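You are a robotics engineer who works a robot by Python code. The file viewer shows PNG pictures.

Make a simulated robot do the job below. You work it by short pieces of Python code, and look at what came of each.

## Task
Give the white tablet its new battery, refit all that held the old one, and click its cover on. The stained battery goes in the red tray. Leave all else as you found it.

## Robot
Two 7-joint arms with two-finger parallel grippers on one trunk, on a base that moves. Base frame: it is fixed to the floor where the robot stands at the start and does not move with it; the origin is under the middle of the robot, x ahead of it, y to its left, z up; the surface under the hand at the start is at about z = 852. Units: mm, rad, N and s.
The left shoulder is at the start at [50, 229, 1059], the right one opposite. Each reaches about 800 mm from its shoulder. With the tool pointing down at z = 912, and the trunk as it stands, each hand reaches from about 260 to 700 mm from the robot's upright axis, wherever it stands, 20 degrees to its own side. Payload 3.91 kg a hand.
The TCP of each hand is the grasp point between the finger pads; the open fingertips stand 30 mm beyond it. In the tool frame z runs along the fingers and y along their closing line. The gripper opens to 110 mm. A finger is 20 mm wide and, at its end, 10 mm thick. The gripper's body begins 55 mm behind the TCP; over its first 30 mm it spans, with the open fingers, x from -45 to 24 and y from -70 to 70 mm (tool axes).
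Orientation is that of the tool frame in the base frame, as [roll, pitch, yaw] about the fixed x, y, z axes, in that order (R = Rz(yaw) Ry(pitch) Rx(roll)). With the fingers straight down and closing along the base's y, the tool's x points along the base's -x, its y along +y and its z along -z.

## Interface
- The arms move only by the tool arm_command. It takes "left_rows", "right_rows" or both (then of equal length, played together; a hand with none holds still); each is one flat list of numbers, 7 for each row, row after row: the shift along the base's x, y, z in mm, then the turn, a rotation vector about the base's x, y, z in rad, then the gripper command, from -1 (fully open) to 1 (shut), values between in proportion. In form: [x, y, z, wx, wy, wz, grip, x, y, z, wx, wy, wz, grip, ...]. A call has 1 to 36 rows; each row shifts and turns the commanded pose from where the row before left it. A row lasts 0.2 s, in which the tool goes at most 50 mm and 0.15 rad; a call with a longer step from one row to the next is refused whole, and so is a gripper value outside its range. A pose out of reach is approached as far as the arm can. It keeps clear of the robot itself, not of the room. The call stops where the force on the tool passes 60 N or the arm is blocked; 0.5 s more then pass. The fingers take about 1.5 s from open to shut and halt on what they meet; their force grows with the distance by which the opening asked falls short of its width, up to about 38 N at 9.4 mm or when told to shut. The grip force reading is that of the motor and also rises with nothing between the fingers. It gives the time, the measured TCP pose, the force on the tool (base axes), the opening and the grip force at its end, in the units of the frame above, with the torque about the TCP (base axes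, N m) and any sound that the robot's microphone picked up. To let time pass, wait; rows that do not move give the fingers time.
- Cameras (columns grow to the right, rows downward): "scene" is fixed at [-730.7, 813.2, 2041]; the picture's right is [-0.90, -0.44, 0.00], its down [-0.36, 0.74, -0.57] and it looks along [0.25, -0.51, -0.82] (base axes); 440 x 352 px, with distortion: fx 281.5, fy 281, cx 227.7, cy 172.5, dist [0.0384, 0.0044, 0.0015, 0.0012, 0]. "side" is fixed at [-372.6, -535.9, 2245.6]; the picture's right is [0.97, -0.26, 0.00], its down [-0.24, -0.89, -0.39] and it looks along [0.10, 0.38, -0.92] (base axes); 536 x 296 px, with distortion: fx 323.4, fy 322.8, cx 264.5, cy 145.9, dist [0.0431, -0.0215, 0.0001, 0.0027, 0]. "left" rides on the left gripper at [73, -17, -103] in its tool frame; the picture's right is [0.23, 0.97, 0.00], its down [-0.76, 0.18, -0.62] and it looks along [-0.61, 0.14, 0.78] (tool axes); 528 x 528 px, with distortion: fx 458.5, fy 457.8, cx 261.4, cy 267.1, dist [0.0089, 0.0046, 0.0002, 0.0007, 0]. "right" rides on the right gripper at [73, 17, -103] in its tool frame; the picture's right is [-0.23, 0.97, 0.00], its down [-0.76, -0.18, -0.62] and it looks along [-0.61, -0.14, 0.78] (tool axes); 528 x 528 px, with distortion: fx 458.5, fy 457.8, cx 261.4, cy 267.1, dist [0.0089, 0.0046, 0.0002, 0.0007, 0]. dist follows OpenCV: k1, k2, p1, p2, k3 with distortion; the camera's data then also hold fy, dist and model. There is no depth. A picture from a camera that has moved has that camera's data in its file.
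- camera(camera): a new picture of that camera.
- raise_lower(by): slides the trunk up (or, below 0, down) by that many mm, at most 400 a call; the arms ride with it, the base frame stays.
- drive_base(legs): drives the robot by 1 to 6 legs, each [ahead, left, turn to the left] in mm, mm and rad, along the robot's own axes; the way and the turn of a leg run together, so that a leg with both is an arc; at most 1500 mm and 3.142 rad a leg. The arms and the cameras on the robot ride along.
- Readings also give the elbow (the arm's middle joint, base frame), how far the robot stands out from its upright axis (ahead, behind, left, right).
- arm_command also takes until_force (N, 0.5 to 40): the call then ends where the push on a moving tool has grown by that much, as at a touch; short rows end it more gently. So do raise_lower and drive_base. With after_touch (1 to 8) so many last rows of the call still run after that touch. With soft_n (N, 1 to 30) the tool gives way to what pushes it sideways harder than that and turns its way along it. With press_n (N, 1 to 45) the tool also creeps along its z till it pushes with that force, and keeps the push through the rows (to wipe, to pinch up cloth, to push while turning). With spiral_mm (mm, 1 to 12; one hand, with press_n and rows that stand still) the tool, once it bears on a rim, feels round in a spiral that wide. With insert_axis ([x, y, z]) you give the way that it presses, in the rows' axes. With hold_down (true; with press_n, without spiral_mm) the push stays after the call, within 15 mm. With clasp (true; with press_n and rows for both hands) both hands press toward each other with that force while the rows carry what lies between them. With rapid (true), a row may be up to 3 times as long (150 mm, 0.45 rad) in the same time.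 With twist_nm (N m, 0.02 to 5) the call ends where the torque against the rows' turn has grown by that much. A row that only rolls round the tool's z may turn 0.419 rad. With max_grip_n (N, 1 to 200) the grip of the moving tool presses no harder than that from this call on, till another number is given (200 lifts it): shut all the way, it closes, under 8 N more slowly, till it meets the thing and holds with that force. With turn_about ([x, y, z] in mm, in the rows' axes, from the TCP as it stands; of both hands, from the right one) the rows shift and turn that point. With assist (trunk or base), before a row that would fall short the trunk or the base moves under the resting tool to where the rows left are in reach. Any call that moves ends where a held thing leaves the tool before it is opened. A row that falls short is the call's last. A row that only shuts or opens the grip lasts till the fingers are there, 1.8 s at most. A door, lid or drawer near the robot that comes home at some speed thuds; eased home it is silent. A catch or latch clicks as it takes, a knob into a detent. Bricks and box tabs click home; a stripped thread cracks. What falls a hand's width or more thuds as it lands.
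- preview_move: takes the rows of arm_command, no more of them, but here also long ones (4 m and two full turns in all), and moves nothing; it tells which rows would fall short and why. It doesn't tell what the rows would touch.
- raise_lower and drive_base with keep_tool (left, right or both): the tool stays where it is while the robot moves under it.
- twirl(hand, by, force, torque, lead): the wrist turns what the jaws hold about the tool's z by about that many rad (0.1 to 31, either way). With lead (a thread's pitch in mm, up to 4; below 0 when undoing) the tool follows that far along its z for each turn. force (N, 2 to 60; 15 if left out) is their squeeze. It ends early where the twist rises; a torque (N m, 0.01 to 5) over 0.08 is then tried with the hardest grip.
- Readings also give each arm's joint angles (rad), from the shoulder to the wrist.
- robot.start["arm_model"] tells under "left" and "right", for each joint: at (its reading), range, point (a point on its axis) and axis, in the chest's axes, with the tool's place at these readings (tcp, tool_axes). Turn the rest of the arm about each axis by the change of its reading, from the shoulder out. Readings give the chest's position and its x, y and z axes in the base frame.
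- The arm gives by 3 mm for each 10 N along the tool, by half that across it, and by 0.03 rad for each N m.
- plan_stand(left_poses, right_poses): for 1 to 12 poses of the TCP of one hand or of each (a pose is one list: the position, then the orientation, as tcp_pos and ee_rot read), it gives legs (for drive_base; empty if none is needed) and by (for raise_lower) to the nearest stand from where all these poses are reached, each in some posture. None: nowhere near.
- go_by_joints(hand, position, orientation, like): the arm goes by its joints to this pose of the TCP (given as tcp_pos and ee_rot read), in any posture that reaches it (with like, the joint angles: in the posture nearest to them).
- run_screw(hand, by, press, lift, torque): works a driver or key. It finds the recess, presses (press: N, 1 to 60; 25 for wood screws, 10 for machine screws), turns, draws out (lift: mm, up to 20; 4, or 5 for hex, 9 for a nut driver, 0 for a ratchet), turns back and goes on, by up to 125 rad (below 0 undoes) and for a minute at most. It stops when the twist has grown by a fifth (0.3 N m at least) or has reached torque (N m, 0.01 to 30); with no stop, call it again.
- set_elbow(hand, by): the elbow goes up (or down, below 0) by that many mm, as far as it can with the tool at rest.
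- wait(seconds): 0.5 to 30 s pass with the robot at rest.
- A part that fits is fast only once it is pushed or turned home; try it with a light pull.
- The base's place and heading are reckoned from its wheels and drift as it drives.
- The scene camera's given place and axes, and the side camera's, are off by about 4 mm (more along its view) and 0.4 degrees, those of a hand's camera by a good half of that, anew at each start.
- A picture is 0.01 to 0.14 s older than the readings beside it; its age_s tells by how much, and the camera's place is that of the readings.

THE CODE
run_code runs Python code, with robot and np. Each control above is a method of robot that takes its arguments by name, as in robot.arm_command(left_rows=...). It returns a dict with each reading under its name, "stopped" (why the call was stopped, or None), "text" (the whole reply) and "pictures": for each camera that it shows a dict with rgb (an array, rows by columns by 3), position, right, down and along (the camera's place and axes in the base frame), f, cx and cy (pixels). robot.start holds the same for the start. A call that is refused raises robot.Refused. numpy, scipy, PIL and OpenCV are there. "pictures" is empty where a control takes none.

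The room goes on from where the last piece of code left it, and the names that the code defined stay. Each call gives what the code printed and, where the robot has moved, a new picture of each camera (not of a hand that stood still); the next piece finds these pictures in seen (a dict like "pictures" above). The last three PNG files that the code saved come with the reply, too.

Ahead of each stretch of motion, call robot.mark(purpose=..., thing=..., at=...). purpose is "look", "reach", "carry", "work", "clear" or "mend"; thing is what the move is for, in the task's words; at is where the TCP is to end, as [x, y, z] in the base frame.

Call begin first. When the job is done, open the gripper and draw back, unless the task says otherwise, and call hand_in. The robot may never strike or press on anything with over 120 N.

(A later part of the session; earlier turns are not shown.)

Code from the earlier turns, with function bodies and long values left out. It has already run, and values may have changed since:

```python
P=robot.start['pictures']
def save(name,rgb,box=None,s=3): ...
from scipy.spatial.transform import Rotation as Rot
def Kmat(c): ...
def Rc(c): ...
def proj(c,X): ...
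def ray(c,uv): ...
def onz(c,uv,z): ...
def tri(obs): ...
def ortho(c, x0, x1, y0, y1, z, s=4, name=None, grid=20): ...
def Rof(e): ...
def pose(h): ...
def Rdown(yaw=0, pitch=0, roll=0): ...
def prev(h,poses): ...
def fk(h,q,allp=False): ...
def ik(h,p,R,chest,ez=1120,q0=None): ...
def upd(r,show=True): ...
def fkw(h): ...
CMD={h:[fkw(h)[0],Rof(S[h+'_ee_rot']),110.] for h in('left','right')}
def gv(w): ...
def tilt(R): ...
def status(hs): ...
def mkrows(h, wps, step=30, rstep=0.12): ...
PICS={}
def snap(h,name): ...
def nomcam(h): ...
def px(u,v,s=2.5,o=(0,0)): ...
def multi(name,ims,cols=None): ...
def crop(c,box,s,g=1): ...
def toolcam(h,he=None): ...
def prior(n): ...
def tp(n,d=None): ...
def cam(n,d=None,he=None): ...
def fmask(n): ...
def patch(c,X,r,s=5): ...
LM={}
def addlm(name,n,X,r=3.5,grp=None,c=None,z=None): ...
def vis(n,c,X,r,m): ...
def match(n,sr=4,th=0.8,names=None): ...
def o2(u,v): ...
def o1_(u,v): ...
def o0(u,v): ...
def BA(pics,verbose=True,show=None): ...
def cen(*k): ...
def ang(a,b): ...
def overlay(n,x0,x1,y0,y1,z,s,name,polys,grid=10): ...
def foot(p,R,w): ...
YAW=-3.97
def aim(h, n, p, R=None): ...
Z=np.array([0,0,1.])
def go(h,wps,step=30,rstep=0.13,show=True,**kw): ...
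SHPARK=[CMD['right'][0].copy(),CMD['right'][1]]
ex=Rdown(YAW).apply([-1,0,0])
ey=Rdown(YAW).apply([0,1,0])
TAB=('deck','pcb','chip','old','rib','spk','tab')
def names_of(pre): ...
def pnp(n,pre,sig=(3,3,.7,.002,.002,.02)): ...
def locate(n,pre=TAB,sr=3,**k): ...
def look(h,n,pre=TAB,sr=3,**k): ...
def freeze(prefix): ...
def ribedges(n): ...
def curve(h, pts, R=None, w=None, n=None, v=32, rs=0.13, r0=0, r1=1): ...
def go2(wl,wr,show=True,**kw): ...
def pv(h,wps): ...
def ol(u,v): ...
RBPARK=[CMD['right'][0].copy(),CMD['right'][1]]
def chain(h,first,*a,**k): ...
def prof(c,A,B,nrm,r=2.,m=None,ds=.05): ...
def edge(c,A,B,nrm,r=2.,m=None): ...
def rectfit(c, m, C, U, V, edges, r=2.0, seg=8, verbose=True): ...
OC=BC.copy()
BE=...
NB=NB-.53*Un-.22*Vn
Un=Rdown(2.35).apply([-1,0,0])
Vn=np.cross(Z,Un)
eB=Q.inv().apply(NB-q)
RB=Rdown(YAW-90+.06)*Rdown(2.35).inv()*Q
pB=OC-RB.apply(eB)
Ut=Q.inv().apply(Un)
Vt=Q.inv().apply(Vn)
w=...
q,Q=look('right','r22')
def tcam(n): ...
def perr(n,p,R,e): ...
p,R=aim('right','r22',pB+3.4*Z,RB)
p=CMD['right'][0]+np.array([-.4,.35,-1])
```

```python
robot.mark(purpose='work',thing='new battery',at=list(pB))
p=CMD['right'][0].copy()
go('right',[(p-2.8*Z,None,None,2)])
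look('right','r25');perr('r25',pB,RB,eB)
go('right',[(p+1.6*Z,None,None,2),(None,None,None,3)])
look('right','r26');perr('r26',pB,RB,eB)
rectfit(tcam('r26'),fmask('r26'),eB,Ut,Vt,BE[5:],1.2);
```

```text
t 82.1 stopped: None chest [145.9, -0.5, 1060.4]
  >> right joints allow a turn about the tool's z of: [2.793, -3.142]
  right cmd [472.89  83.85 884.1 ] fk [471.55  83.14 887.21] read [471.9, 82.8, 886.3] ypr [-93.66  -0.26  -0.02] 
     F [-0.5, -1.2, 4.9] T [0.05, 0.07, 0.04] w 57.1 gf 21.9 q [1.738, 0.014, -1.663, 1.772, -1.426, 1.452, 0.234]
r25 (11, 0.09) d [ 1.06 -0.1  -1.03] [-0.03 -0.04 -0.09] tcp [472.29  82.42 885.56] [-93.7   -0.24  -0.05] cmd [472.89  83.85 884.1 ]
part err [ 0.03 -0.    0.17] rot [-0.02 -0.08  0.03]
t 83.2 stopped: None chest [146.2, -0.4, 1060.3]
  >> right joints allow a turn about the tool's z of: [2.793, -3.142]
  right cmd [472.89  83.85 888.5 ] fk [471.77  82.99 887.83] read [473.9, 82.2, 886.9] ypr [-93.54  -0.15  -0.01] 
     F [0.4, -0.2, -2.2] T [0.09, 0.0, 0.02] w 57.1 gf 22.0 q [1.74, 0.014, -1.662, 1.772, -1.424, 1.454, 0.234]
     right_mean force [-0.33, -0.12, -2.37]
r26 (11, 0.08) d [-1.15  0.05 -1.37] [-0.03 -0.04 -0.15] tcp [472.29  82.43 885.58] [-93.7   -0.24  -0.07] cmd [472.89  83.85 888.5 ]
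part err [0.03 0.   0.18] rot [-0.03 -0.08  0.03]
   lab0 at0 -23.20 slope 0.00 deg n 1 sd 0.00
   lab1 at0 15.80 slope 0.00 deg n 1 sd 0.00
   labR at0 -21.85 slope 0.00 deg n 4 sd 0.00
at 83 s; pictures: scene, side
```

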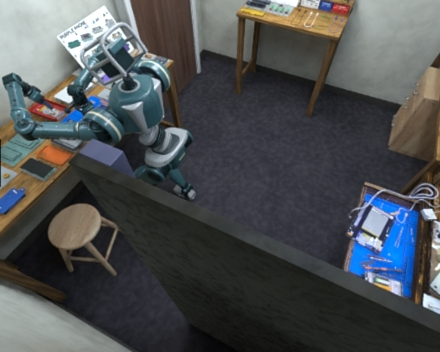

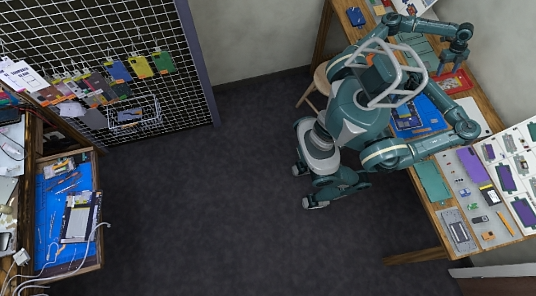

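```python
robot.mark(purpose='clear',thing='new battery',at=list(pB+25*Z))
go('right',[(p+.3*Z,None,None,1),(None,None,66,1)],show=False)
robot.mark(purpose='reach',thing='metal plate over the battery plug',at=list(SHPARK[0]))
w=chain('right',[(p+18*Z,None,66,1)],[[520,25,918],SHPARK[0]+[-3,4,22],SHPARK[0]+[0,.7,9]],SHPARK[1],43,n=7)
go('right',w)
snap('right','r27');prior('r27')
def blob(n,uv,r=8):
    a=np.asarray(PICS[n]['rgb']).astype(float).mean(2);u,v=uv
    for it in range(4):
        i,j=int(round(v)),int(round(u));b=a[i-r:i+r+1,j-r:j+r+1];yy,xx=np.mgrid[-r:r+1,-r:r+1];disk=(yy**2+xx**2<=r*r)
        hi=np.percentile(b[disk],75);lo=b[disk].min();w=np.clip((hi-b)/(hi-lo)-.25,0,.5)*disk
        u,v=j+(w*xx).sum()/w.sum(),i+(w*yy).sum()/w.sum()
    return np.array([u,v])
q,Q=tp('r6');H6=[Q.inv().apply(LM[k]['X']-q) for k in('sh0','sh1')];t=toolcam('right')
def holes(n,dz=0):
    o=[onz(t,blob(n,proj(t,h+[0,0,dz]),7),h[2]+dz) for h in H6];d=o[0]-o[1]
    print(n,'centre',(o[0]+o[1])/2,'len %.2f'%np.linalg.norm(d),'ang %.2f'%np.degrees(np.arctan2(-d[0],d[1])));return (o[0]+o[1])/2
h6=holes('r6');holes('r8');h=holes('r27',CMD['right'][0][2]-1.3-883.6)
save('a.png',PICS['r27']['rgb'],(130,80,400,280),4.5)
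```

```text
t 86.0 stopped: None chest [146.0, -0.4, 1060.3]
  >> right joints allow a turn about the tool's z of: [3.665, -2.793]
  right cmd [590.  -47.3 892.8] fk [588.96 -49.04 892.51] read [588.9, -47.5, 891.6] ypr [-94.11  -0.38  -0.03] 
     F [0.3, -0.2, -0.3] T [-0.02, 0.0, -0.02] w 43.2 gf 0.0 q [1.71, 0.4, -1.672, 1.705, -1.457, 1.506, -0.204]
r6 centre [-1.19  0.1  27.24] len 21.99 ang -0.03
r8 centre [-1.18 -0.02 27.24] len 22.24 ang 0.39
r27 centre [-0.33  0.89 35.14] len 21.94 ang -0.23
at 86 s; pictures: scene, right, side, a.png
```

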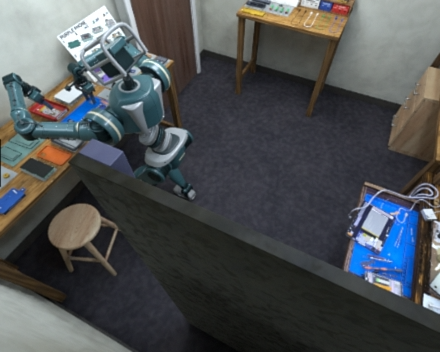

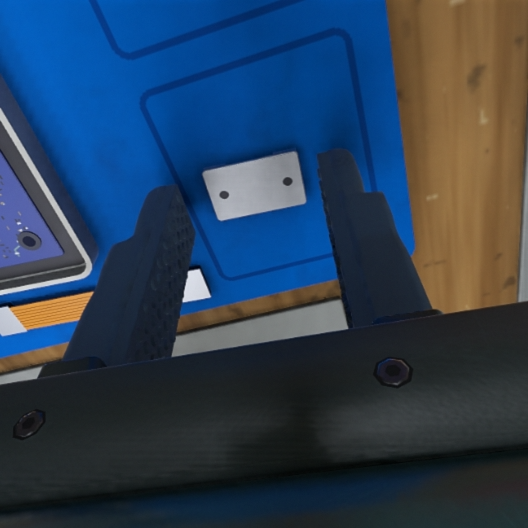

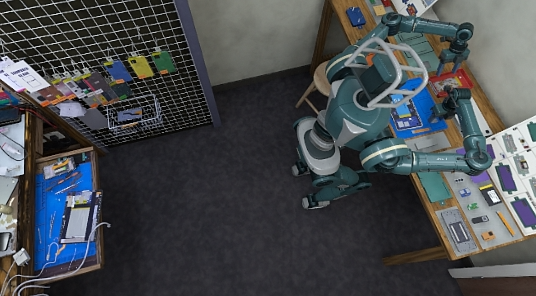

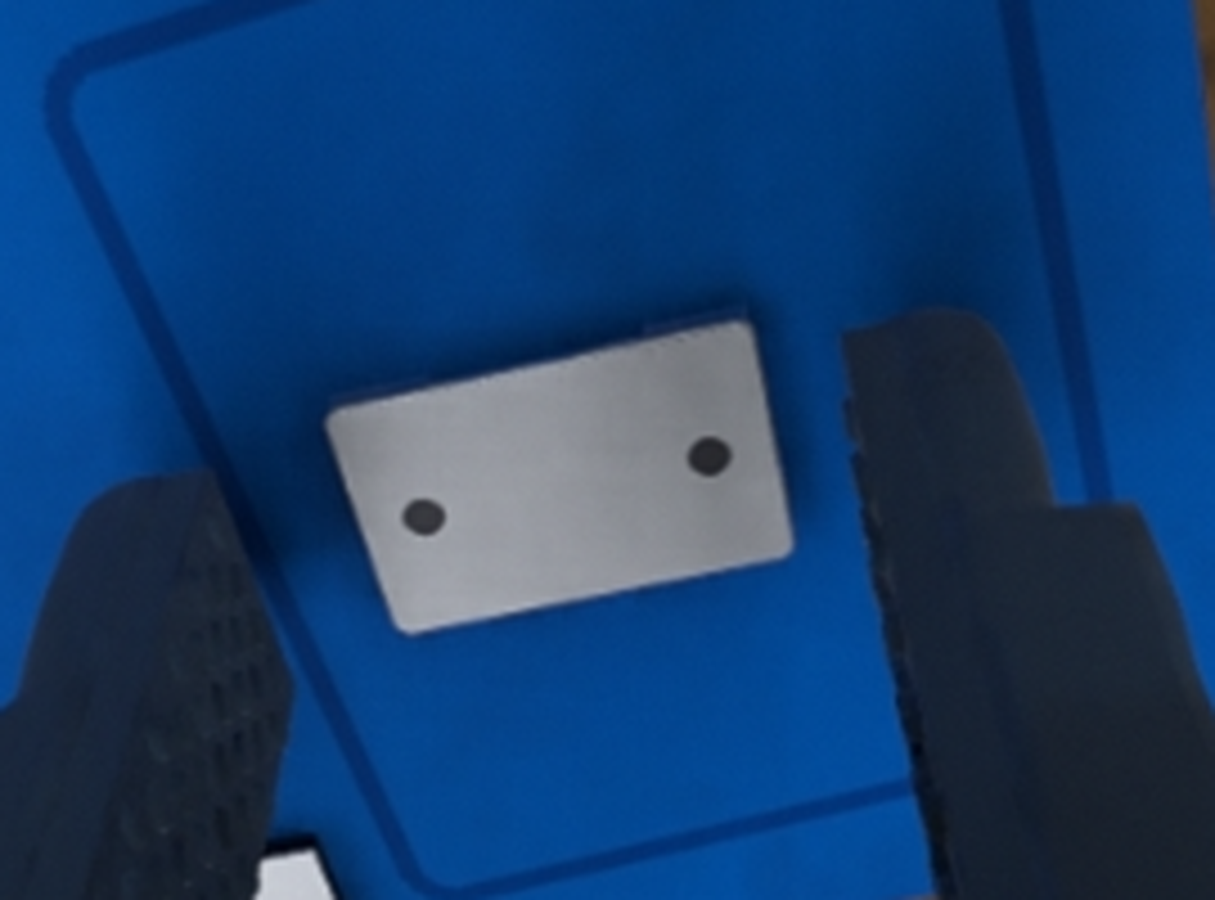

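```python
q8,Q8=locate('r8',('mat',));locate('r27',('mat',))
p,R=aim('right','r27',q8+.15*Z,Q8)
go('right',[(p+2*Z,R,None,2),(p,R,None,2)],until_force=3)
q,Q=look('right','r28',('mat',));print(q-q8);h=holes('r28',(q-q8)[2])
if -.3<(q-q8)[2]<.7 and abs(h[0]-h6[0])<.8:
    go('right',[(None,None,0,1)],max_grip_n=20)
    q,Q=look('right','r29',('mat',));dzs=(q-q8)[2];h=holes('r29',dzs)
```

```text
r8 (3, 0.08) d [ 0.35  0.18 -0.34] [-0.   -0.01 -0.09] tcp [590.07 -48.1  883.53] [-94.08  -0.16   0.13] cmd [589.25 -46.98 884.02]
r27 (4, 0.24) d [-0.12 -0.82 -0.72] [ 0.05  0.   -0.08] tcp [589.02 -48.98 891.03] [-94.16  -0.37   0.06] cmd [590.  -47.3 892.8]
t 87.2 stopped: None chest [146.1, -0.4, 1060.3]
  >> right joints allow a turn about the tool's z of: [3.665, -2.793]
  right cmd [591.05 -46.42 885.46] fk [589.66 -47.25 884.13] read [590.6, -46.4, 883.7] ypr [-94.11  -0.38  -0.03] 
     F [-0.8, -0.5, -0.1] T [0.02, 0.02, 0.01] w 43.2 gf 0.1 q [1.696, 0.393, -1.681, 1.7, -1.471, 1.494, -0.204]
r28 (4, 0.21) d [-0.06 -0.25 -0.49] [ 0.08 -0.01 -0.05] tcp [590.16 -47.82 883.4 ] [-94.16  -0.43  -0.  ] cmd [591.05 -46.42 885.46]
[ 0.1   0.28 -0.13]
r28 centre [-1.29 -0.08 27.11] len 21.88 ang -0.20
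t 88.4 stopped: None chest [146.1, -0.4, 1060.3]
  >> right joints allow a turn about the tool's z of: [3.665, -2.793]
  right cmd [591.05 -46.42 885.46] fk [589.77 -47.01 885.08] read [590.7, -46.5, 884.1] ypr [-94.11  -0.28   0.27] 
     F [0.4, -0.7, -0.3] T [-0.01, -0.03, -0.02] w 31.3 gf 17.2 q [1.695, 0.396, -1.677, 1.7, -1.468, 1.492, -0.206]
     right_mean force [0.31, -0.14, -0.09]
r29 (3, 0.17) d [-0.29 -0.97 -0.34] [ 0.   -0.01 -0.1 ] tcp [590.34 -47.93 884.05] [-94.18  -0.28   0.3 ] cmd [591.05 -46.42 885.46]
r29 centre [-1.67 -0.01 27.76] len 22.22 ang 0.10
at 88 s; pictures: scene, right, side
```

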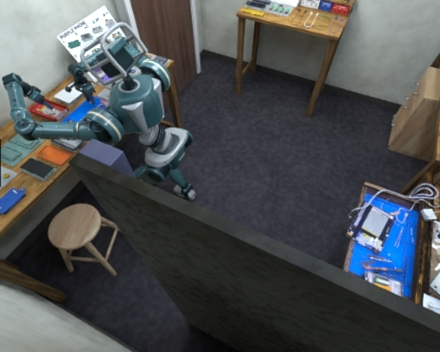

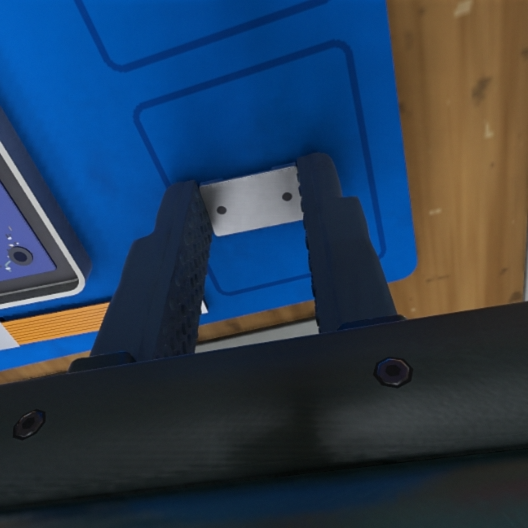

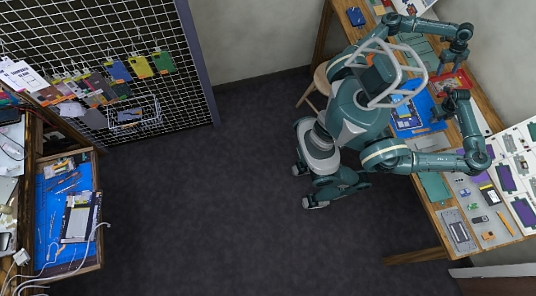

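```python
eS=np.array([-1.55,.03,27.55]);SH=cen('sh0','sh1');RSh=Rdown(YAW-90.08,-.2,.15);pS=SH-RSh.apply(eS);print(pS,tp('r6')[0])
robot.mark(purpose='carry',thing='metal plate over the battery plug',at=list(pS))
p=pS+np.array([.7,1.3,1.5])
go('right',chain('right',[(CMD['right'][0]+16*Z,None,None,1)],[[545,-30,912],p+[5,-2,19],p+7*Z],RSh,n=6))
look('right','r30');d,a=perr('r30',pS,RSh,eS);holes('r30',.3)
p,R=aim('right','r30',pS+2.8*Z,RSh)
go('right',[(p,R,None,2)],until_force=3)
look('right','r31');d,a=perr('r31',pS,RSh,eS);holes('r31',.3)
multi('a.png',[crop(PICS[n],(130,100,400,260),4) for n in('r30','r31')],1)
rectfit(cam('r31'),fmask('r31'),OC,-ey,ex,BE,1.2);
```

```text
[487.01 -12.13 888.71] [486.89 -12.43 888.39]
t 90.3 stopped: None chest [146.1, -0.4, 1060.3]
  >> right joints allow a turn about the tool's z of: [3.84, -3.142]
  right cmd [487.71 -10.83 897.21] fk [487.62 -10.77 897.99] read [488.1, -11.4, 896.3] ypr [-94.11  -0.17   0.28] 
     F [0.3, 0.3, 0.3] T [-0.01, 0.01, 0.02] w 31.3 gf 17.3 q [1.754, 0.332, -1.656, 1.998, -1.429, 1.471, 0.154]
r30 (8, 0.09) d [-0.22 -0.18  0.05] [-0.03 -0.03 -0.06] tcp [487.53 -12.39 896.22] [-94.17  -0.22   0.3 ] cmd [487.71 -10.83 897.21]
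part err [ 0.53 -0.19  7.51] rot [ 0.15 -0.02 -0.12]
r30 centre [-1.57  0.11 27.54] len 21.99 ang -0.08
t 91.0 stopped: None chest [146.1, -0.4, 1060.3]
  >> right joints allow a turn about the tool's z of: [3.84, -3.142]
  right cmd [487.18 -10.56 892.49] fk [486.43 -11.28 892.45] read [486.8, -11.8, 891.7] ypr [-94.11  -0.28   0.27] 
     F [-0.8, 0.3, -0.2] T [-0.01, -0.03, -0.01] w 31.3 gf 17.9 q [1.745, 0.332, -1.665, 2.004, -1.442, 1.464, 0.159]
r31 (8, 0.04) d [-0.52 -0.42  0.27] [-0.02 -0.01 -0.06] tcp [486.8  -12.46 891.35] [-94.18  -0.31   0.28] cmd [487.18 -10.56 892.49]
part err [-0.15 -0.28  2.64] rot [ 0.13 -0.11 -0.13]
r31 centre [-1.57  0.11 27.54] len 21.99 ang -0.07
   left at0 32.01 slope -2.51 deg n 4 sd 0.17
   right at0 -28.78 slope 0.18 deg n 5 sd 0.01
   band at0 67.29 slope -0.14 deg n 6 sd 0.01
   front at0 80.38 slope 0.00 deg n 2 sd 0.03
at 91 s; pictures: scene, right, side, a.png
```

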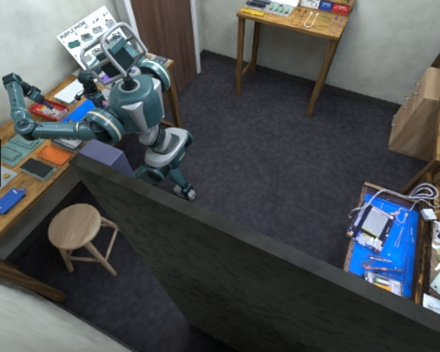

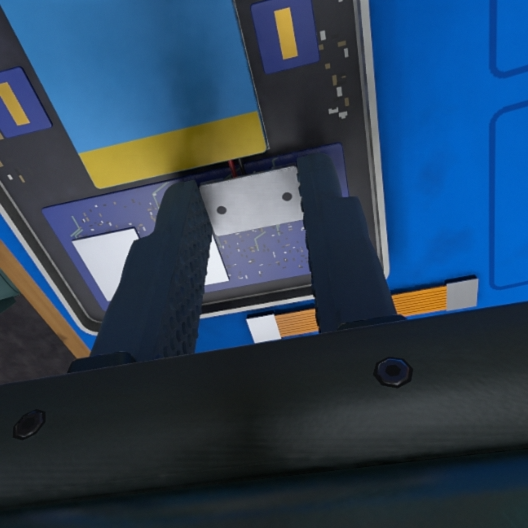

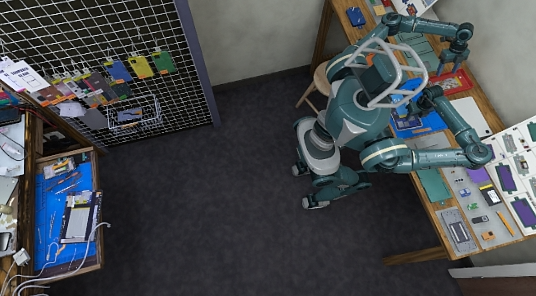

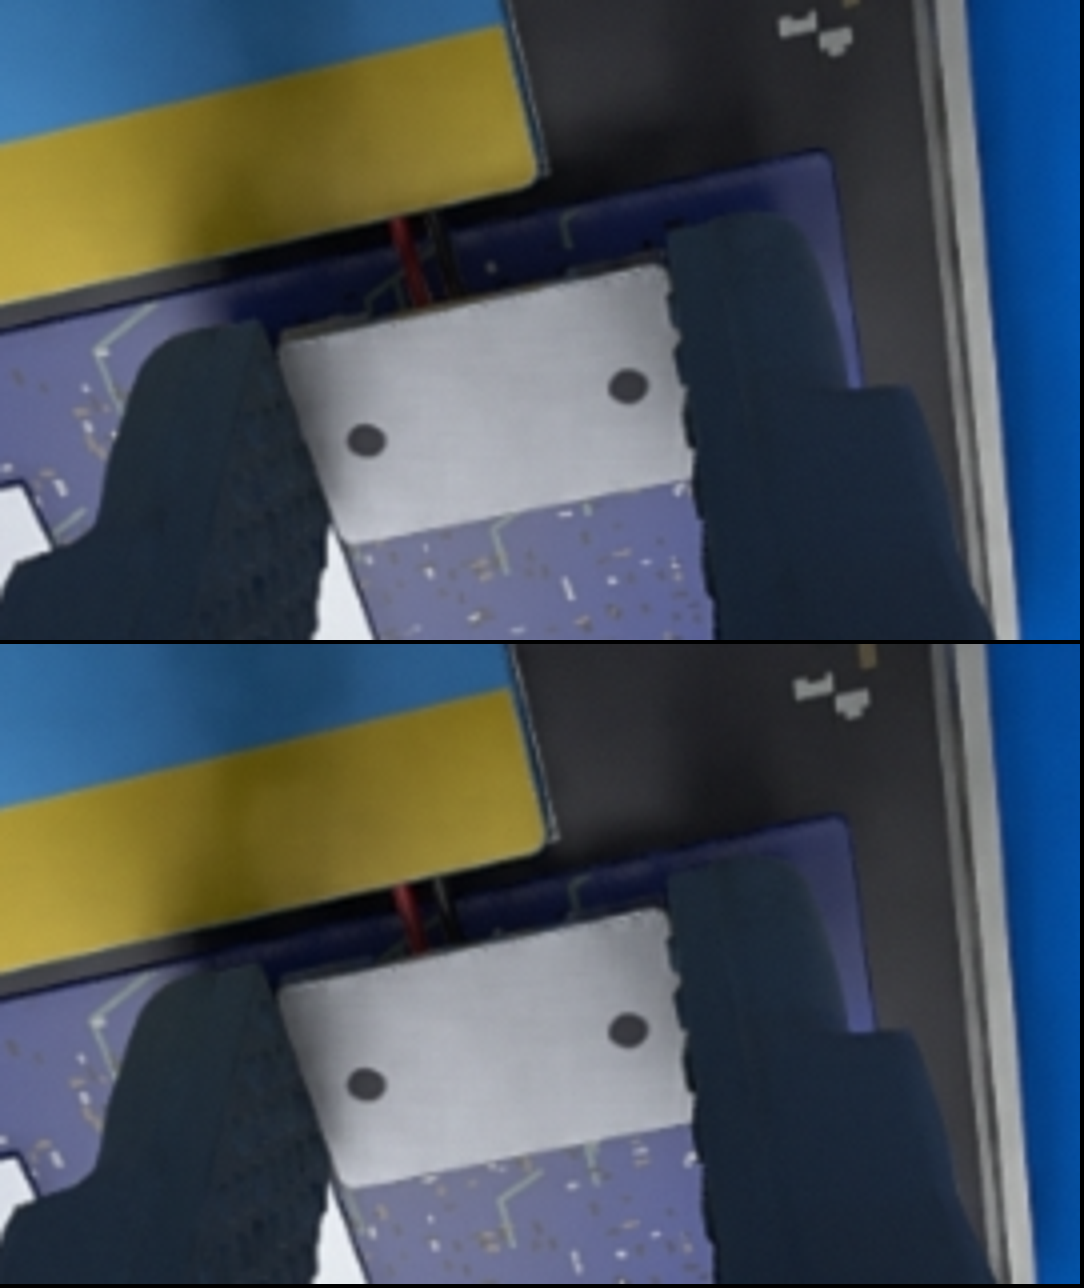

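```python
robot.mark(purpose='work',thing='metal plate over the battery plug',at=list(pS))
p=CMD['right'][0]+np.array([.1,.25,-2.64])
go('right',[(p+1.5*Z,None,None,1),(p-2.6*Z,None,None,5)])
look('right','r32');d,a=perr('r32',pS,RSh,eS);holes('r32',.3)
```

```text
t 92.3 stopped: None chest [145.9, -0.4, 1060.4]
  >> right joints allow a turn about the tool's z of: [3.665, -3.142]
  >> heard: snap
  right cmd [487.28 -10.31 887.25] fk [487.23 -11.55 889.8 ] read [487.8, -11.3, 888.8] ypr [-94.11  -0.28   0.27] 
     F [0.6, -1.3, 5.2] T [-0.03, 0.05, 0.03] w 31.3 gf 16.7 q [1.74, 0.332, -1.67, 2.002, -1.449, 1.461, 0.159]
r32 (8, 0.08) d [ 0.16 -0.93 -0.8 ] [-0.02 -0.04 -0.07] tcp [486.86 -12.15 888.38] [-94.19  -0.3    0.3 ] cmd [487.28 -10.31 887.25]
part err [-0.1   0.04 -0.33] rot [ 0.15 -0.09 -0.14]
r32 centre [-1.76  0.06 27.54] len 22.05 ang -0.07
at 92 s; pictures: scene, right, side
```

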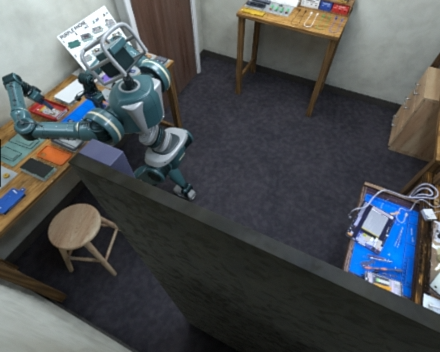

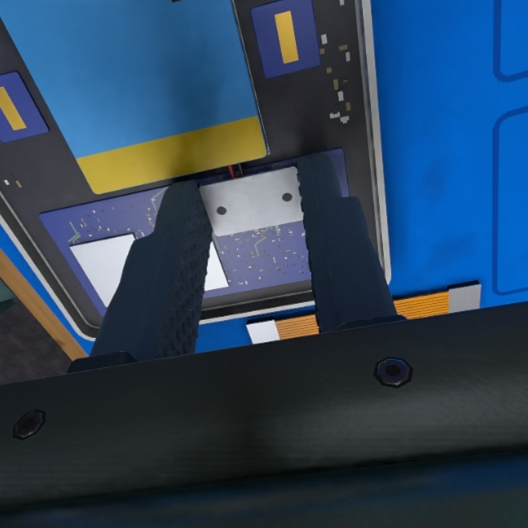

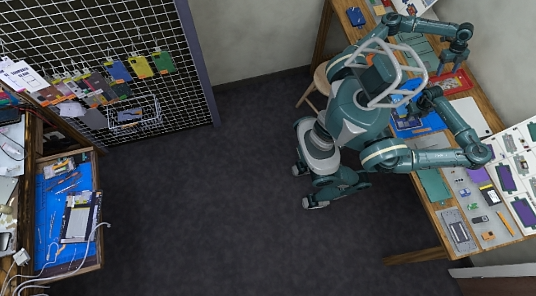

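```python
go('right',[(p+.3*Z,None,None,2),(None,None,None,3)])
look('right','r33');d,a=perr('r33',pS,RSh,eS);holes('r33',0)
```

```text
t 93.4 stopped: None chest [146.1, -0.4, 1060.3]
  >> right joints allow a turn about the tool's z of: [3.84, -3.142]
  right cmd [487.28 -10.31 890.15] fk [486.97 -10.83 889.82] read [487.8, -11.2, 888.8] ypr [-94.11  -0.28   0.27] 
     F [0.0, 0.3, -0.8] T [0.01, 0.0, -0.03] w 31.3 gf 17.4 q [1.74, 0.33, -1.669, 2.002, -1.449, 1.461, 0.159]
     right_mean force [-0.12, 0.29, -0.21]
r33 (8, 0.08) d [ 0.16 -0.99 -0.8 ] [-0.01 -0.03 -0.06] tcp [486.88 -12.13 888.4 ] [-94.18  -0.27   0.28] cmd [487.28 -10.31 890.15]
part err [-0.1   0.05 -0.31] rot [ 0.13 -0.07 -0.13]
r33 centre [-1.59  0.1  27.24] len 22.00 ang -0.06
at 93 s; pictures: scene, side
```

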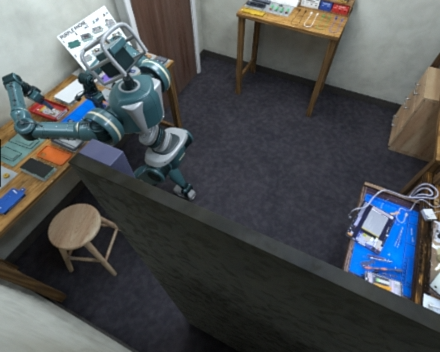

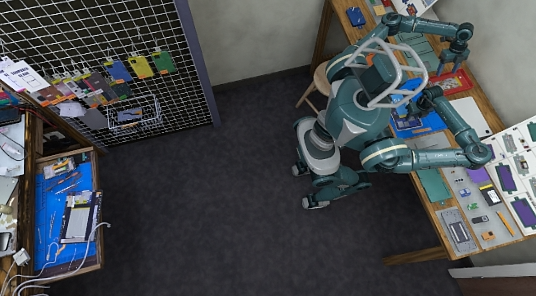

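```python
q15,Q15=locate('r15',('mat',))
robot.mark(purpose='clear',thing='metal plate over the battery plug',at=list(pS+18*Z))
go('right',[(None,None,40,1)],show=False)
robot.mark(purpose='reach',thing='ribbon cable over the battery',at=list(RBPARK[0]))
pp=RBPARK[0]+np.array([.3,1.3,.8])
go('right',chain('right',[(CMD['right'][0]+16*Z,None,40,1)],[[520,-48,916],pp+[-2,2,20],pp+9*Z],RBPARK[1],25,n=12,r1=.92))
q,Q=look('right','r34',('mat',));print(q-q15)
PICS['r10']['d']=pnp('r10',TAB);PICS['r11']['d']=pnp('r11',TAB)
RF=cen('rib0','rib1','rib2','rib3')
RE=[('cL','v',7.5,-4,4),('cR','v',-7.5,-4,4),('cNear','u',-6,-4,4),('cFar','u',6,-4,4),('sL','v',6.5,-56,-8),('sR','v',-6.5,-56,-8)]
print('seat');rectfit(cam('r10'),fmask('r10'),RF,ex,ey,RE,.8)
q11,Q11=tp('r11');eR=Q11.inv().apply(RF-q11);print(eR)
RM=q15+Q15.apply(eR);Um=(Q15*Q11.inv()).apply(ex);Um[2]=0;Vm=np.cross(Z,Um);print(RM,Um)
print('parked');rectfit(cam('r15'),fmask('r15'),RM,Um,Vm,RE,.8)
print('now');rectfit(cam('r34'),fmask('r34'),RM,Um,Vm,RE,.8);
```

```text
r15 (1, 0.0) d [-0.11  0.08 -0.  ] [-0.    0.    0.02] tcp [555.57 -83.97 883.15] [-3.66  0.14  0.23] cmd [555.   -84.   884.49]
t 97.0 stopped: None chest [147.1, -0.7, 1061.1]
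  >> right joints allow a turn about the tool's z of: [4.712, -1.222]
  right cmd [555.3  -82.7  894.29] fk [555.44 -83.85 893.55] read [555.1, -83.6, 893.2] ypr [-4.05  0.15  0.33] 
     F [-0.4, 1.0, -0.2] T [-0.01, -0.01, -0.01] w 25.3 gf 0.1 q [1.656, 0.546, -1.597, 1.899, -1.491, 1.559, -1.721]
r34 (4, 0.09) d [ 0.79 -0.01 -0.09] [0.   0.03 0.06] tcp [555.45 -83.73 893.19] [-4.01  0.21  0.4 ] cmd [555.3  -82.7  894.29]
[-0.12  0.24 10.04]
seat
   cL at0 7.60 slope 0.00 deg n 1 sd 0.00
   cR at0 -7.50 slope 0.00 deg n 1 sd 0.00
   cNear at0 -6.10 slope 0.00 deg n 1 sd 0.00
   cFar at0 6.00 slope 0.00 deg n 1 sd 0.00
   sL at0 6.62 slope -0.04 deg n 5 sd 0.02
   sR at0 -6.56 slope -0.14 deg n 5 sd 0.02
[ 2.99  0.04 28.42]
[552.52 -83.63 854.73] [ 1.   -0.06  0.  ]
parked
   cL at0 7.55 slope 0.00 deg n 1 sd 0.00
   cR at0 -7.65 slope 0.00 deg n 1 sd 0.00
   cNear at0 -5.70 slope 0.00 deg n 1 sd 0.00
   cFar at0 6.50 slope 0.00 deg n 1 sd 0.00
   sL at0 6.62 slope 0.14 deg n 5 sd 0.01
   sR at0 -6.80 slope -0.00 deg n 5 sd 0.00
now
   cL at0 7.55 slope 0.00 deg n 1 sd 0.00
   cR at0 -7.60 slope 0.00 deg n 1 sd 0.00
   cNear at0 -5.75 slope 0.00 deg n 1 sd 0.00
   cFar at0 6.45 slope 0.00 deg n 1 sd 0.00
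   sL at0 6.60 slope 0.00 deg n 5 sd 0.00
   sR at0 -6.75 slope -0.07 deg n 5 sd 0.01
at 97 s; pictures: scene, right, side
```

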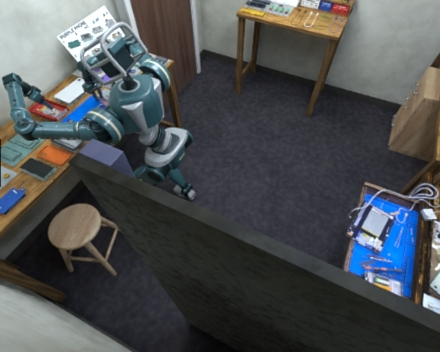

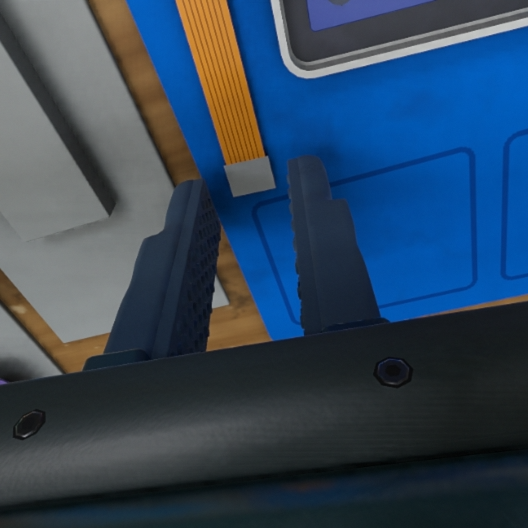

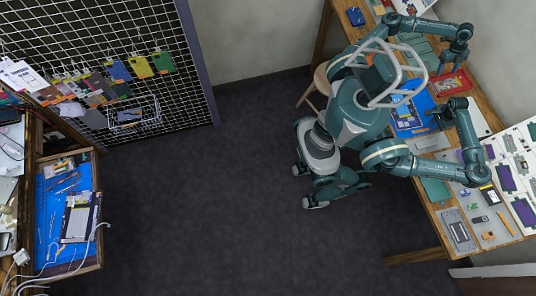

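```python
RM2=onz(cam('r15'),proj(cam('r15'),RM+.43*Um-.1*Vm),855.2);print(RM2)
p,R=aim('right','r34',q15,Q15)
go('right',[(p+2*Z,R,None,2),(p,R,None,2)],until_force=3)
q,Q=look('right','r35',('mat',));print(q-q15)
if -.5<(q-q15)[2]<.5 and abs((q-q15)[1])<1:
    go('right',[(None,None,0,1)],max_grip_n=30)
    q,Q=look('right','r36',('mat',));eR2=Q.inv().apply(RM2-q);print(eR2)
    Zt=Q.inv().apply(Z);Ur=np.cross([0,1,0],Zt);Ur/=np.linalg.norm(Ur);Vr=np.cross(Zt,Ur);print(Ur,Vr)
    rectfit(tcam('r36'),None,eR2,Ur,Vr,RE[2:],.8)
```

```text
[552.7  -83.67 855.2 ]
t 98.1 stopped: None chest [147.1, -0.7, 1061.1]
  >> right joints allow a turn about the tool's z of: [4.712, -1.222]
  right cmd [555.42 -82.94 884.25] fk [555.76 -83.63 885.03] read [556.5, -84.2, 883.2] ypr [-3.53  0.09  0.44] 
     F [-0.3, -1.3, 0.4] T [-0.02, 0.0, -0.06] w 25.3 gf 0.1 q [1.641, 0.546, -1.607, 1.901, -1.511, 1.545, -1.728]
r35 (1, 0.0) d [0.67 0.04 0.02] [ 0.   -0.   -0.12] tcp [555.87 -83.6  882.99] [-3.69  0.12  0.44] cmd [555.42 -82.94 884.25]
[ 0.29  0.38 -0.15]
t 99.1 stopped: None chest [147.1, -0.7, 1061.1]
  >> right joints allow a turn about the tool's z of: [4.712, -1.222]
  right cmd [555.42 -82.94 884.25] fk [555.76 -83.63 885.03] read [556.6, -84.1, 883.1] ypr [-3.53  0.26  0.39] 
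     F [-0.6, 0.3, 0.5] T [-0.01, 0.08, -0.02] w 13.8 gf 27.5 q [1.641, 0.546, -1.607, 1.901, -1.511, 1.545, -1.728]
     right_mean force [-0.05, 0.15, -0.2]
r36 (1, 0.0) d [ 0.69 -0.02  0.02] [ 0.   -0.   -0.13] tcp [555.98 -83.61 882.84] [-3.71  0.21  0.42] cmd [555.42 -82.94 884.25]
[ 3.16 -0.47 27.65]
[-1.  0. -0.] [-0.    1.    0.01]
   cNear at0 -5.95 slope 0.00 deg n 1 sd 0.00
   cFar at0 6.30 slope 0.00 deg n 1 sd 0.00
   sL at0 7.10 slope 0.00 deg n 5 sd 0.00
   sR at0 -6.15 slope -0.29 deg n 5 sd 0.01
at 99 s; pictures: scene, right, side
```

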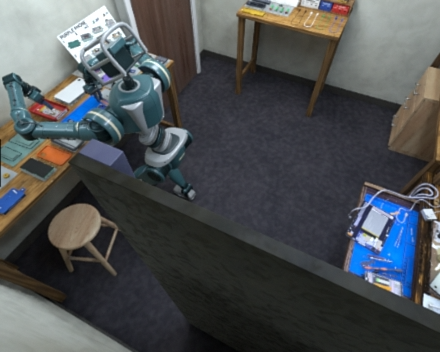

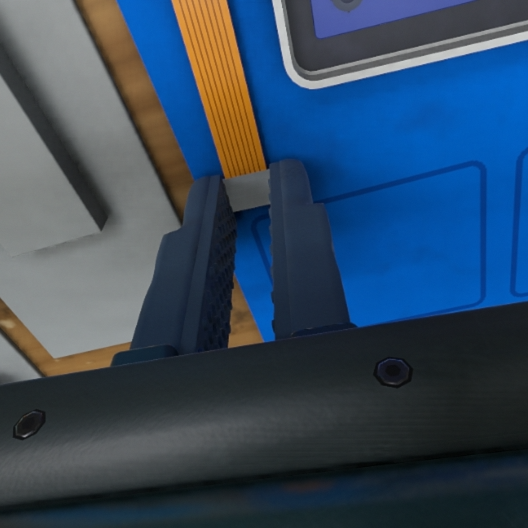

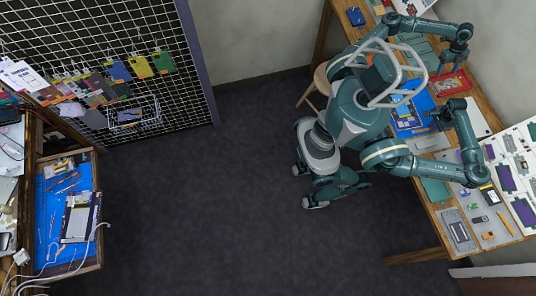

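```python
eR2=eR2+.2*Ur+.45*Vr
RR=Rot.from_euler('z',.05,degrees=True)*Rot.from_matrix(np.array([ex,ey,Z]).T@np.array([Ur,Vr,Zt]));pR=RF-RR.apply(eR2);print(pR,tilt(RR),q11,tilt(Q11))
robot.mark(purpose='carry',thing='ribbon cable over the battery',at=list(pR))
p=pR+np.array([-.4,1.2,1.3])
go('right',chain('right',[(CMD['right'][0]+18*Z,None,None,1)],[[535,-30,912],p+[2,-5,19],p+7*Z],RR,n=7))
look('right','r37');d,a=perr('r37',pR,RR,eR2);rectfit(tcam('r37'),None,eR2,Ur,Vr,RE[2:],.8)
p,R=aim('right','r37',pR+2.8*Z,RR)
go('right',[(p,R,None,2)],until_force=3)
look('right','r38');d,a=perr('r38',pR,RR,eR2);perr('r38',pR,RR,eR2-82*Ur)
multi('a.png',[crop(PICS[n],(150,0,330,260),4) for n in('r38','r12')])
```

```text
[513.2   29.38 888.22] [-3.92  0.21  0.42] [513.19  29.41 889.  ] [-3.92  0.12  0.24]
t 101.1 stopped: None chest [145.9, 0.1, 1058.0]
  >> right joints allow a turn about the tool's z of: [4.538, -1.396]
  right cmd [512.8   30.58 896.52] fk [512.12  30.38 894.71] read [512.2, 29.5, 896.7] ypr [-4.05  0.36  0.58] 
     F [0.1, -0.2, 0.0] T [-0.01, -0.04, -0.01] w 13.8 gf 27.7 q [1.676, 0.204, -1.592, 1.805, -1.464, 1.536, -1.471]
r37 (17, 0.14) d [ 0.79 -0.51 -1.45] [ 0.05  0.02 -0.11] tcp [513.01  29.09 895.18] [-4.17  0.38  0.71] cmd [512.8   30.58 896.52]
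part err [-0.27 -0.14  6.97] rot [ 0.28  0.17 -0.25]
   cNear at0 -6.15 slope 0.00 deg n 1 sd 0.00
   cFar at0 6.10 slope 0.00 deg n 1 sd 0.00
   sL at0 6.73 slope -0.36 deg n 5 sd 0.00
   sR at0 -6.62 slope -0.43 deg n 5 sd 0.01
t 101.8 stopped: None chest [145.8, 0.2, 1058.0]
  >> right joints allow a turn about the tool's z of: [4.538, -1.396]
  right cmd [512.99  30.87 892.36] fk [512.7   30.25 890.83] read [514.5, 29.6, 892.1] ypr [-3.47  0.1   0.21] 
     F [-0.5, -0.2, -0.1] T [0.04, 0.02, -0.02] w 13.8 gf 27.3 q [1.672, 0.201, -1.6, 1.806, -1.477, 1.534, -1.478]
r38 (16, 0.11) d [-0.33 -1.13 -1.22] [ 0.02  0.   -0.14] tcp [513.59  28.77 890.5 ] [-3.62  0.11  0.29] cmd [512.99  30.87 892.36]
part err [ 0.44 -0.7   2.27] rot [-0.13 -0.11  0.3 ]
part err [ 0.41 -1.12  2.11] rot [-0.13 -0.11  0.3 ]
at 102 s; pictures: scene, right, side, a.png
```

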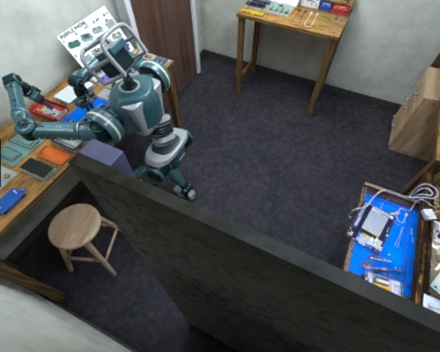

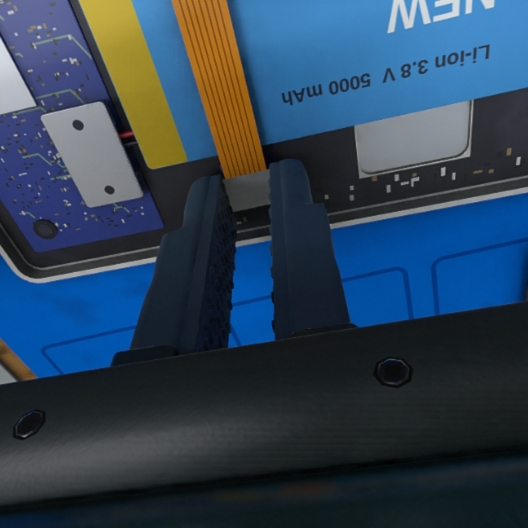

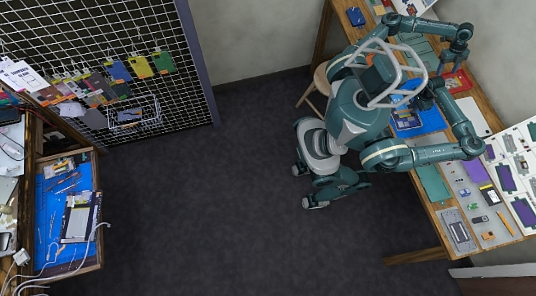

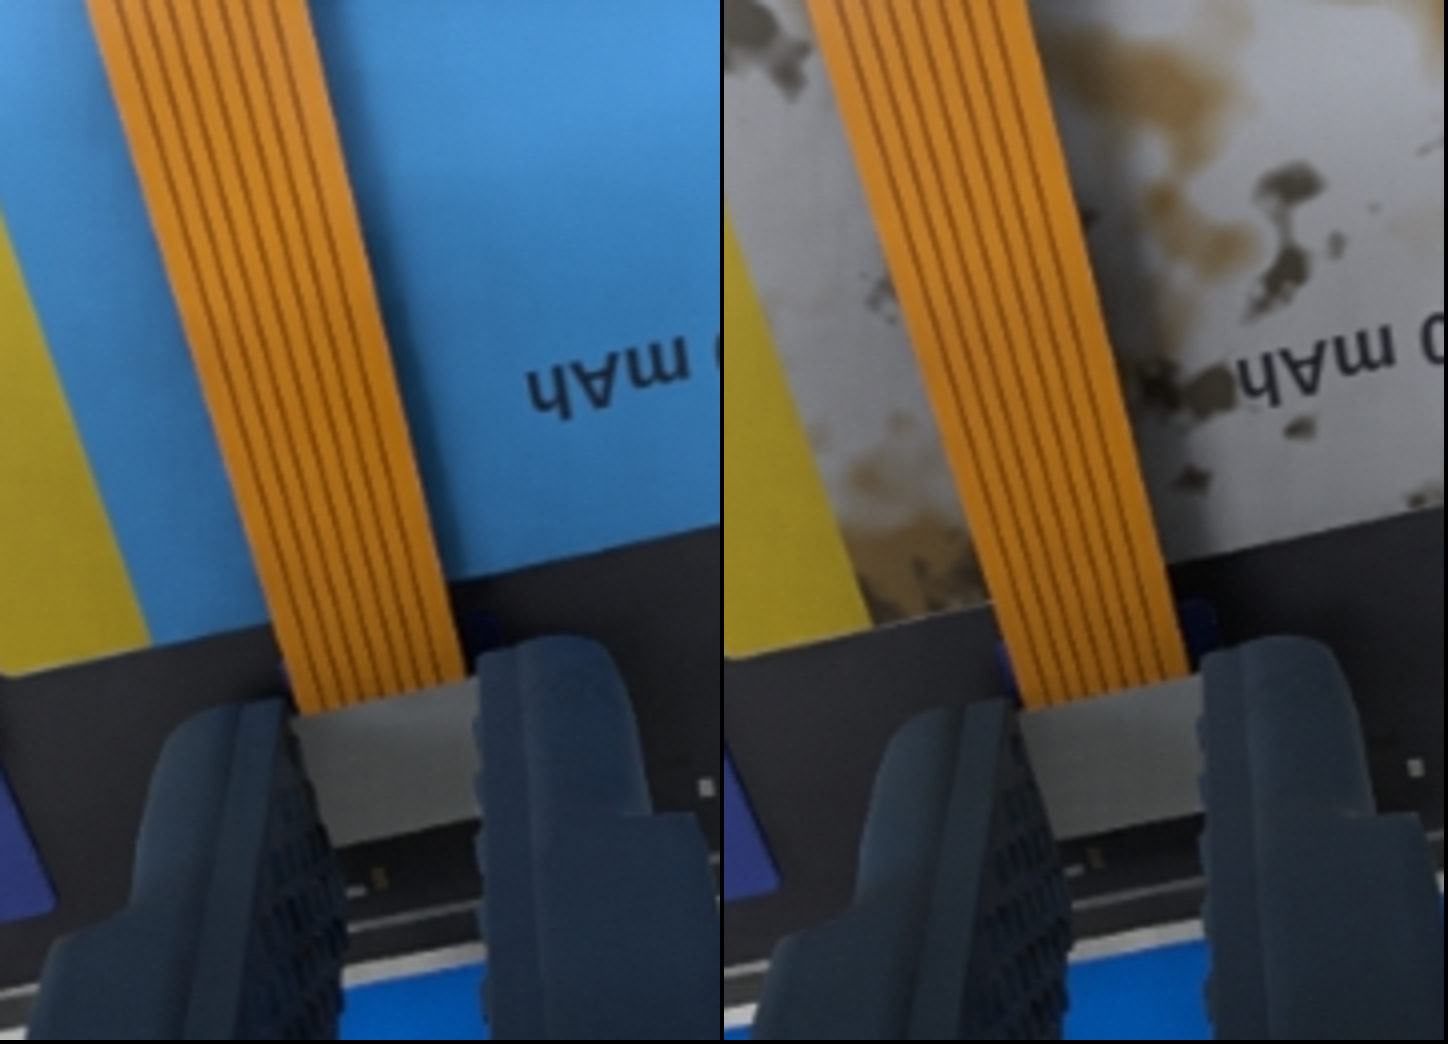

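```python
robot.mark(purpose='work',thing='ribbon cable over the battery',at=list(pR))
go('right',[(CMD['right'][0]+np.array([-.35,.6,-.9]),None,None,1)])
look('right','r39');d,a=perr('r39',pR,RR,eR2)
if np.hypot(d[0],d[1])<.5:
    p=CMD['right'][0]-d*[.5,.5,1]
    go('right',[(p-2.4*Z,None,None,5)])
    look('right','r40');d,a=perr('r40',pR,RR,eR2);rectfit(cam('r40'),None,RF,ex,ey,RE[2:],.8)
```

```text
t 102.3 stopped: None chest [145.8, 0.1, 1057.9]
  >> right joints allow a turn about the tool's z of: [4.538, -1.396]
  right cmd [512.64  31.47 891.46] fk [512.12  30.76 889.45] read [513.3, 29.5, 889.5] ypr [-3.59  0.04  0.21] 
     F [0.3, -0.5, -0.1] T [0.01, 0.02, -0.01] w 13.8 gf 27.3 q [1.67, 0.199, -1.602, 1.805, -1.477, 1.532, -1.475]
r39 (16, 0.11) d [ 0.38 -0.06 -0.63] [ 0.04  0.01 -0.07] tcp [513.27  29.47 889.47] [-3.68  0.11  0.29] cmd [512.64  31.47 891.46]
part err [0.12 0.02 1.24] rot [-0.13 -0.1   0.24]
t 103.5 stopped: None chest [145.7, 0.0, 1058.0]
  >> right joints allow a turn about the tool's z of: [4.538, -1.396]
  >> heard: snap
  right cmd [512.58  31.46 887.82] fk [512.17  31.13 888.01] read [512.5, 30.4, 888.2] ypr [-3.47  0.22  0.16] 
     F [0.9, -1.0, 3.9] T [-0.02, 0.07, 0.03] w 13.8 gf 27.2 q [1.667, 0.197, -1.604, 1.803, -1.48, 1.531, -1.477]
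r40 (16, 0.12) d [ 0.69 -0.62 -0.66] [ 0.1   0.02 -0.15] tcp [513.29  29.86 887.9 ] [-3.64  0.25  0.3 ] cmd [512.58  31.46 887.82]
part err [ 0.07  0.41 -0.32] rot [-0.12  0.04  0.28]
   cNear at0 -6.25 slope 0.00 deg n 1 sd 0.00
   cFar at0 5.95 slope 0.00 deg n 1 sd 0.00
   sL at0 7.05 slope 0.07 deg n 5 sd 0.01
   sR at0 -6.17 slope 0.11 deg n 5 sd 0.01
at 103 s; pictures: scene, side
```

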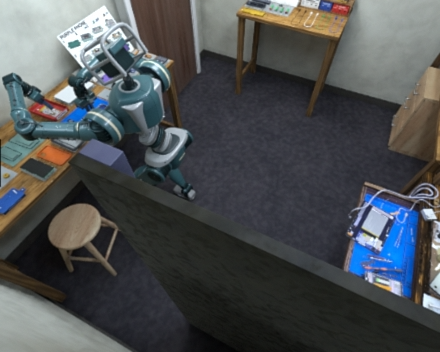

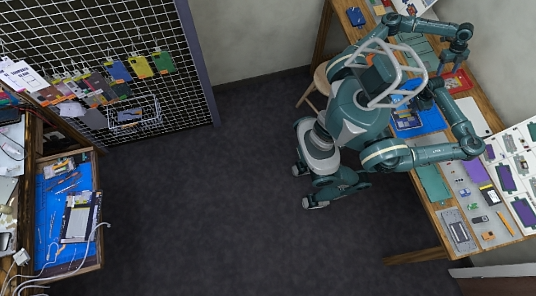

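```python
go('right',[(p+.3*Z,None,None,2),(None,None,None,3)])
look('right','r41');d,a=perr('r41',pR,RR,eR2);rectfit(cam('r41'),None,RF,ex,ey,RE[2:],.8)
locate('l21',('mat',),sig=(1,1,.7,.002,.002,.003))
ortho(cam('r1'),660,830,-260,50,863.5,4,'a.png',10)
ortho(cam('l21'),660,830,-160,70,863.5,5,'b.png',10)
multi('c.png',[crop(P['side'],(456,96,536,256),7),crop(P['scene'],(45,0,135,100),8)])
```

```text
t 104.5 stopped: None chest [145.9, 0.1, 1057.9]
  >> right joints allow a turn about the tool's z of: [4.538, -1.396]
  right cmd [512.58  31.46 890.52] fk [511.77  31.17 887.12] read [512.7, 30.3, 888.2] ypr [-3.64 -0.01  0.21] 
     F [0.8, 0.3, -1.4] T [-0.02, -0.06, -0.01] w 13.8 gf 27.2 q [1.667, 0.197, -1.606, 1.806, -1.482, 1.529, -1.475]
     right_mean force [0.14, -0.44, -2.14]
r41 (16, 0.12) d [ 0.44 -0.51 -0.68] [ 0.1   0.02 -0.11] tcp [513.39  29.51 887.71] [-3.75  0.04  0.29] cmd [512.58  31.46 890.52]
part err [ 0.27  0.05 -0.52] rot [-0.13 -0.17  0.17]
   cNear at0 -6.15 slope 0.00 deg n 1 sd 0.00
   cFar at0 6.05 slope 0.00 deg n 1 sd 0.00
   sL at0 6.88 slope 0.18 deg n 5 sd 0.01
   sR at0 -6.45 slope -0.00 deg n 5 sd 0.00
no landmarks
no landmarks
l21 None d [0. 0. 0.] [0. 0. 0.] tcp [701.09 149.5  958.91] [-94.1    1.31 -17.7 ] cmd [700. 150. 960.]
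at 105 s; pictures: scene, side, a.png, b.png, c.png
```

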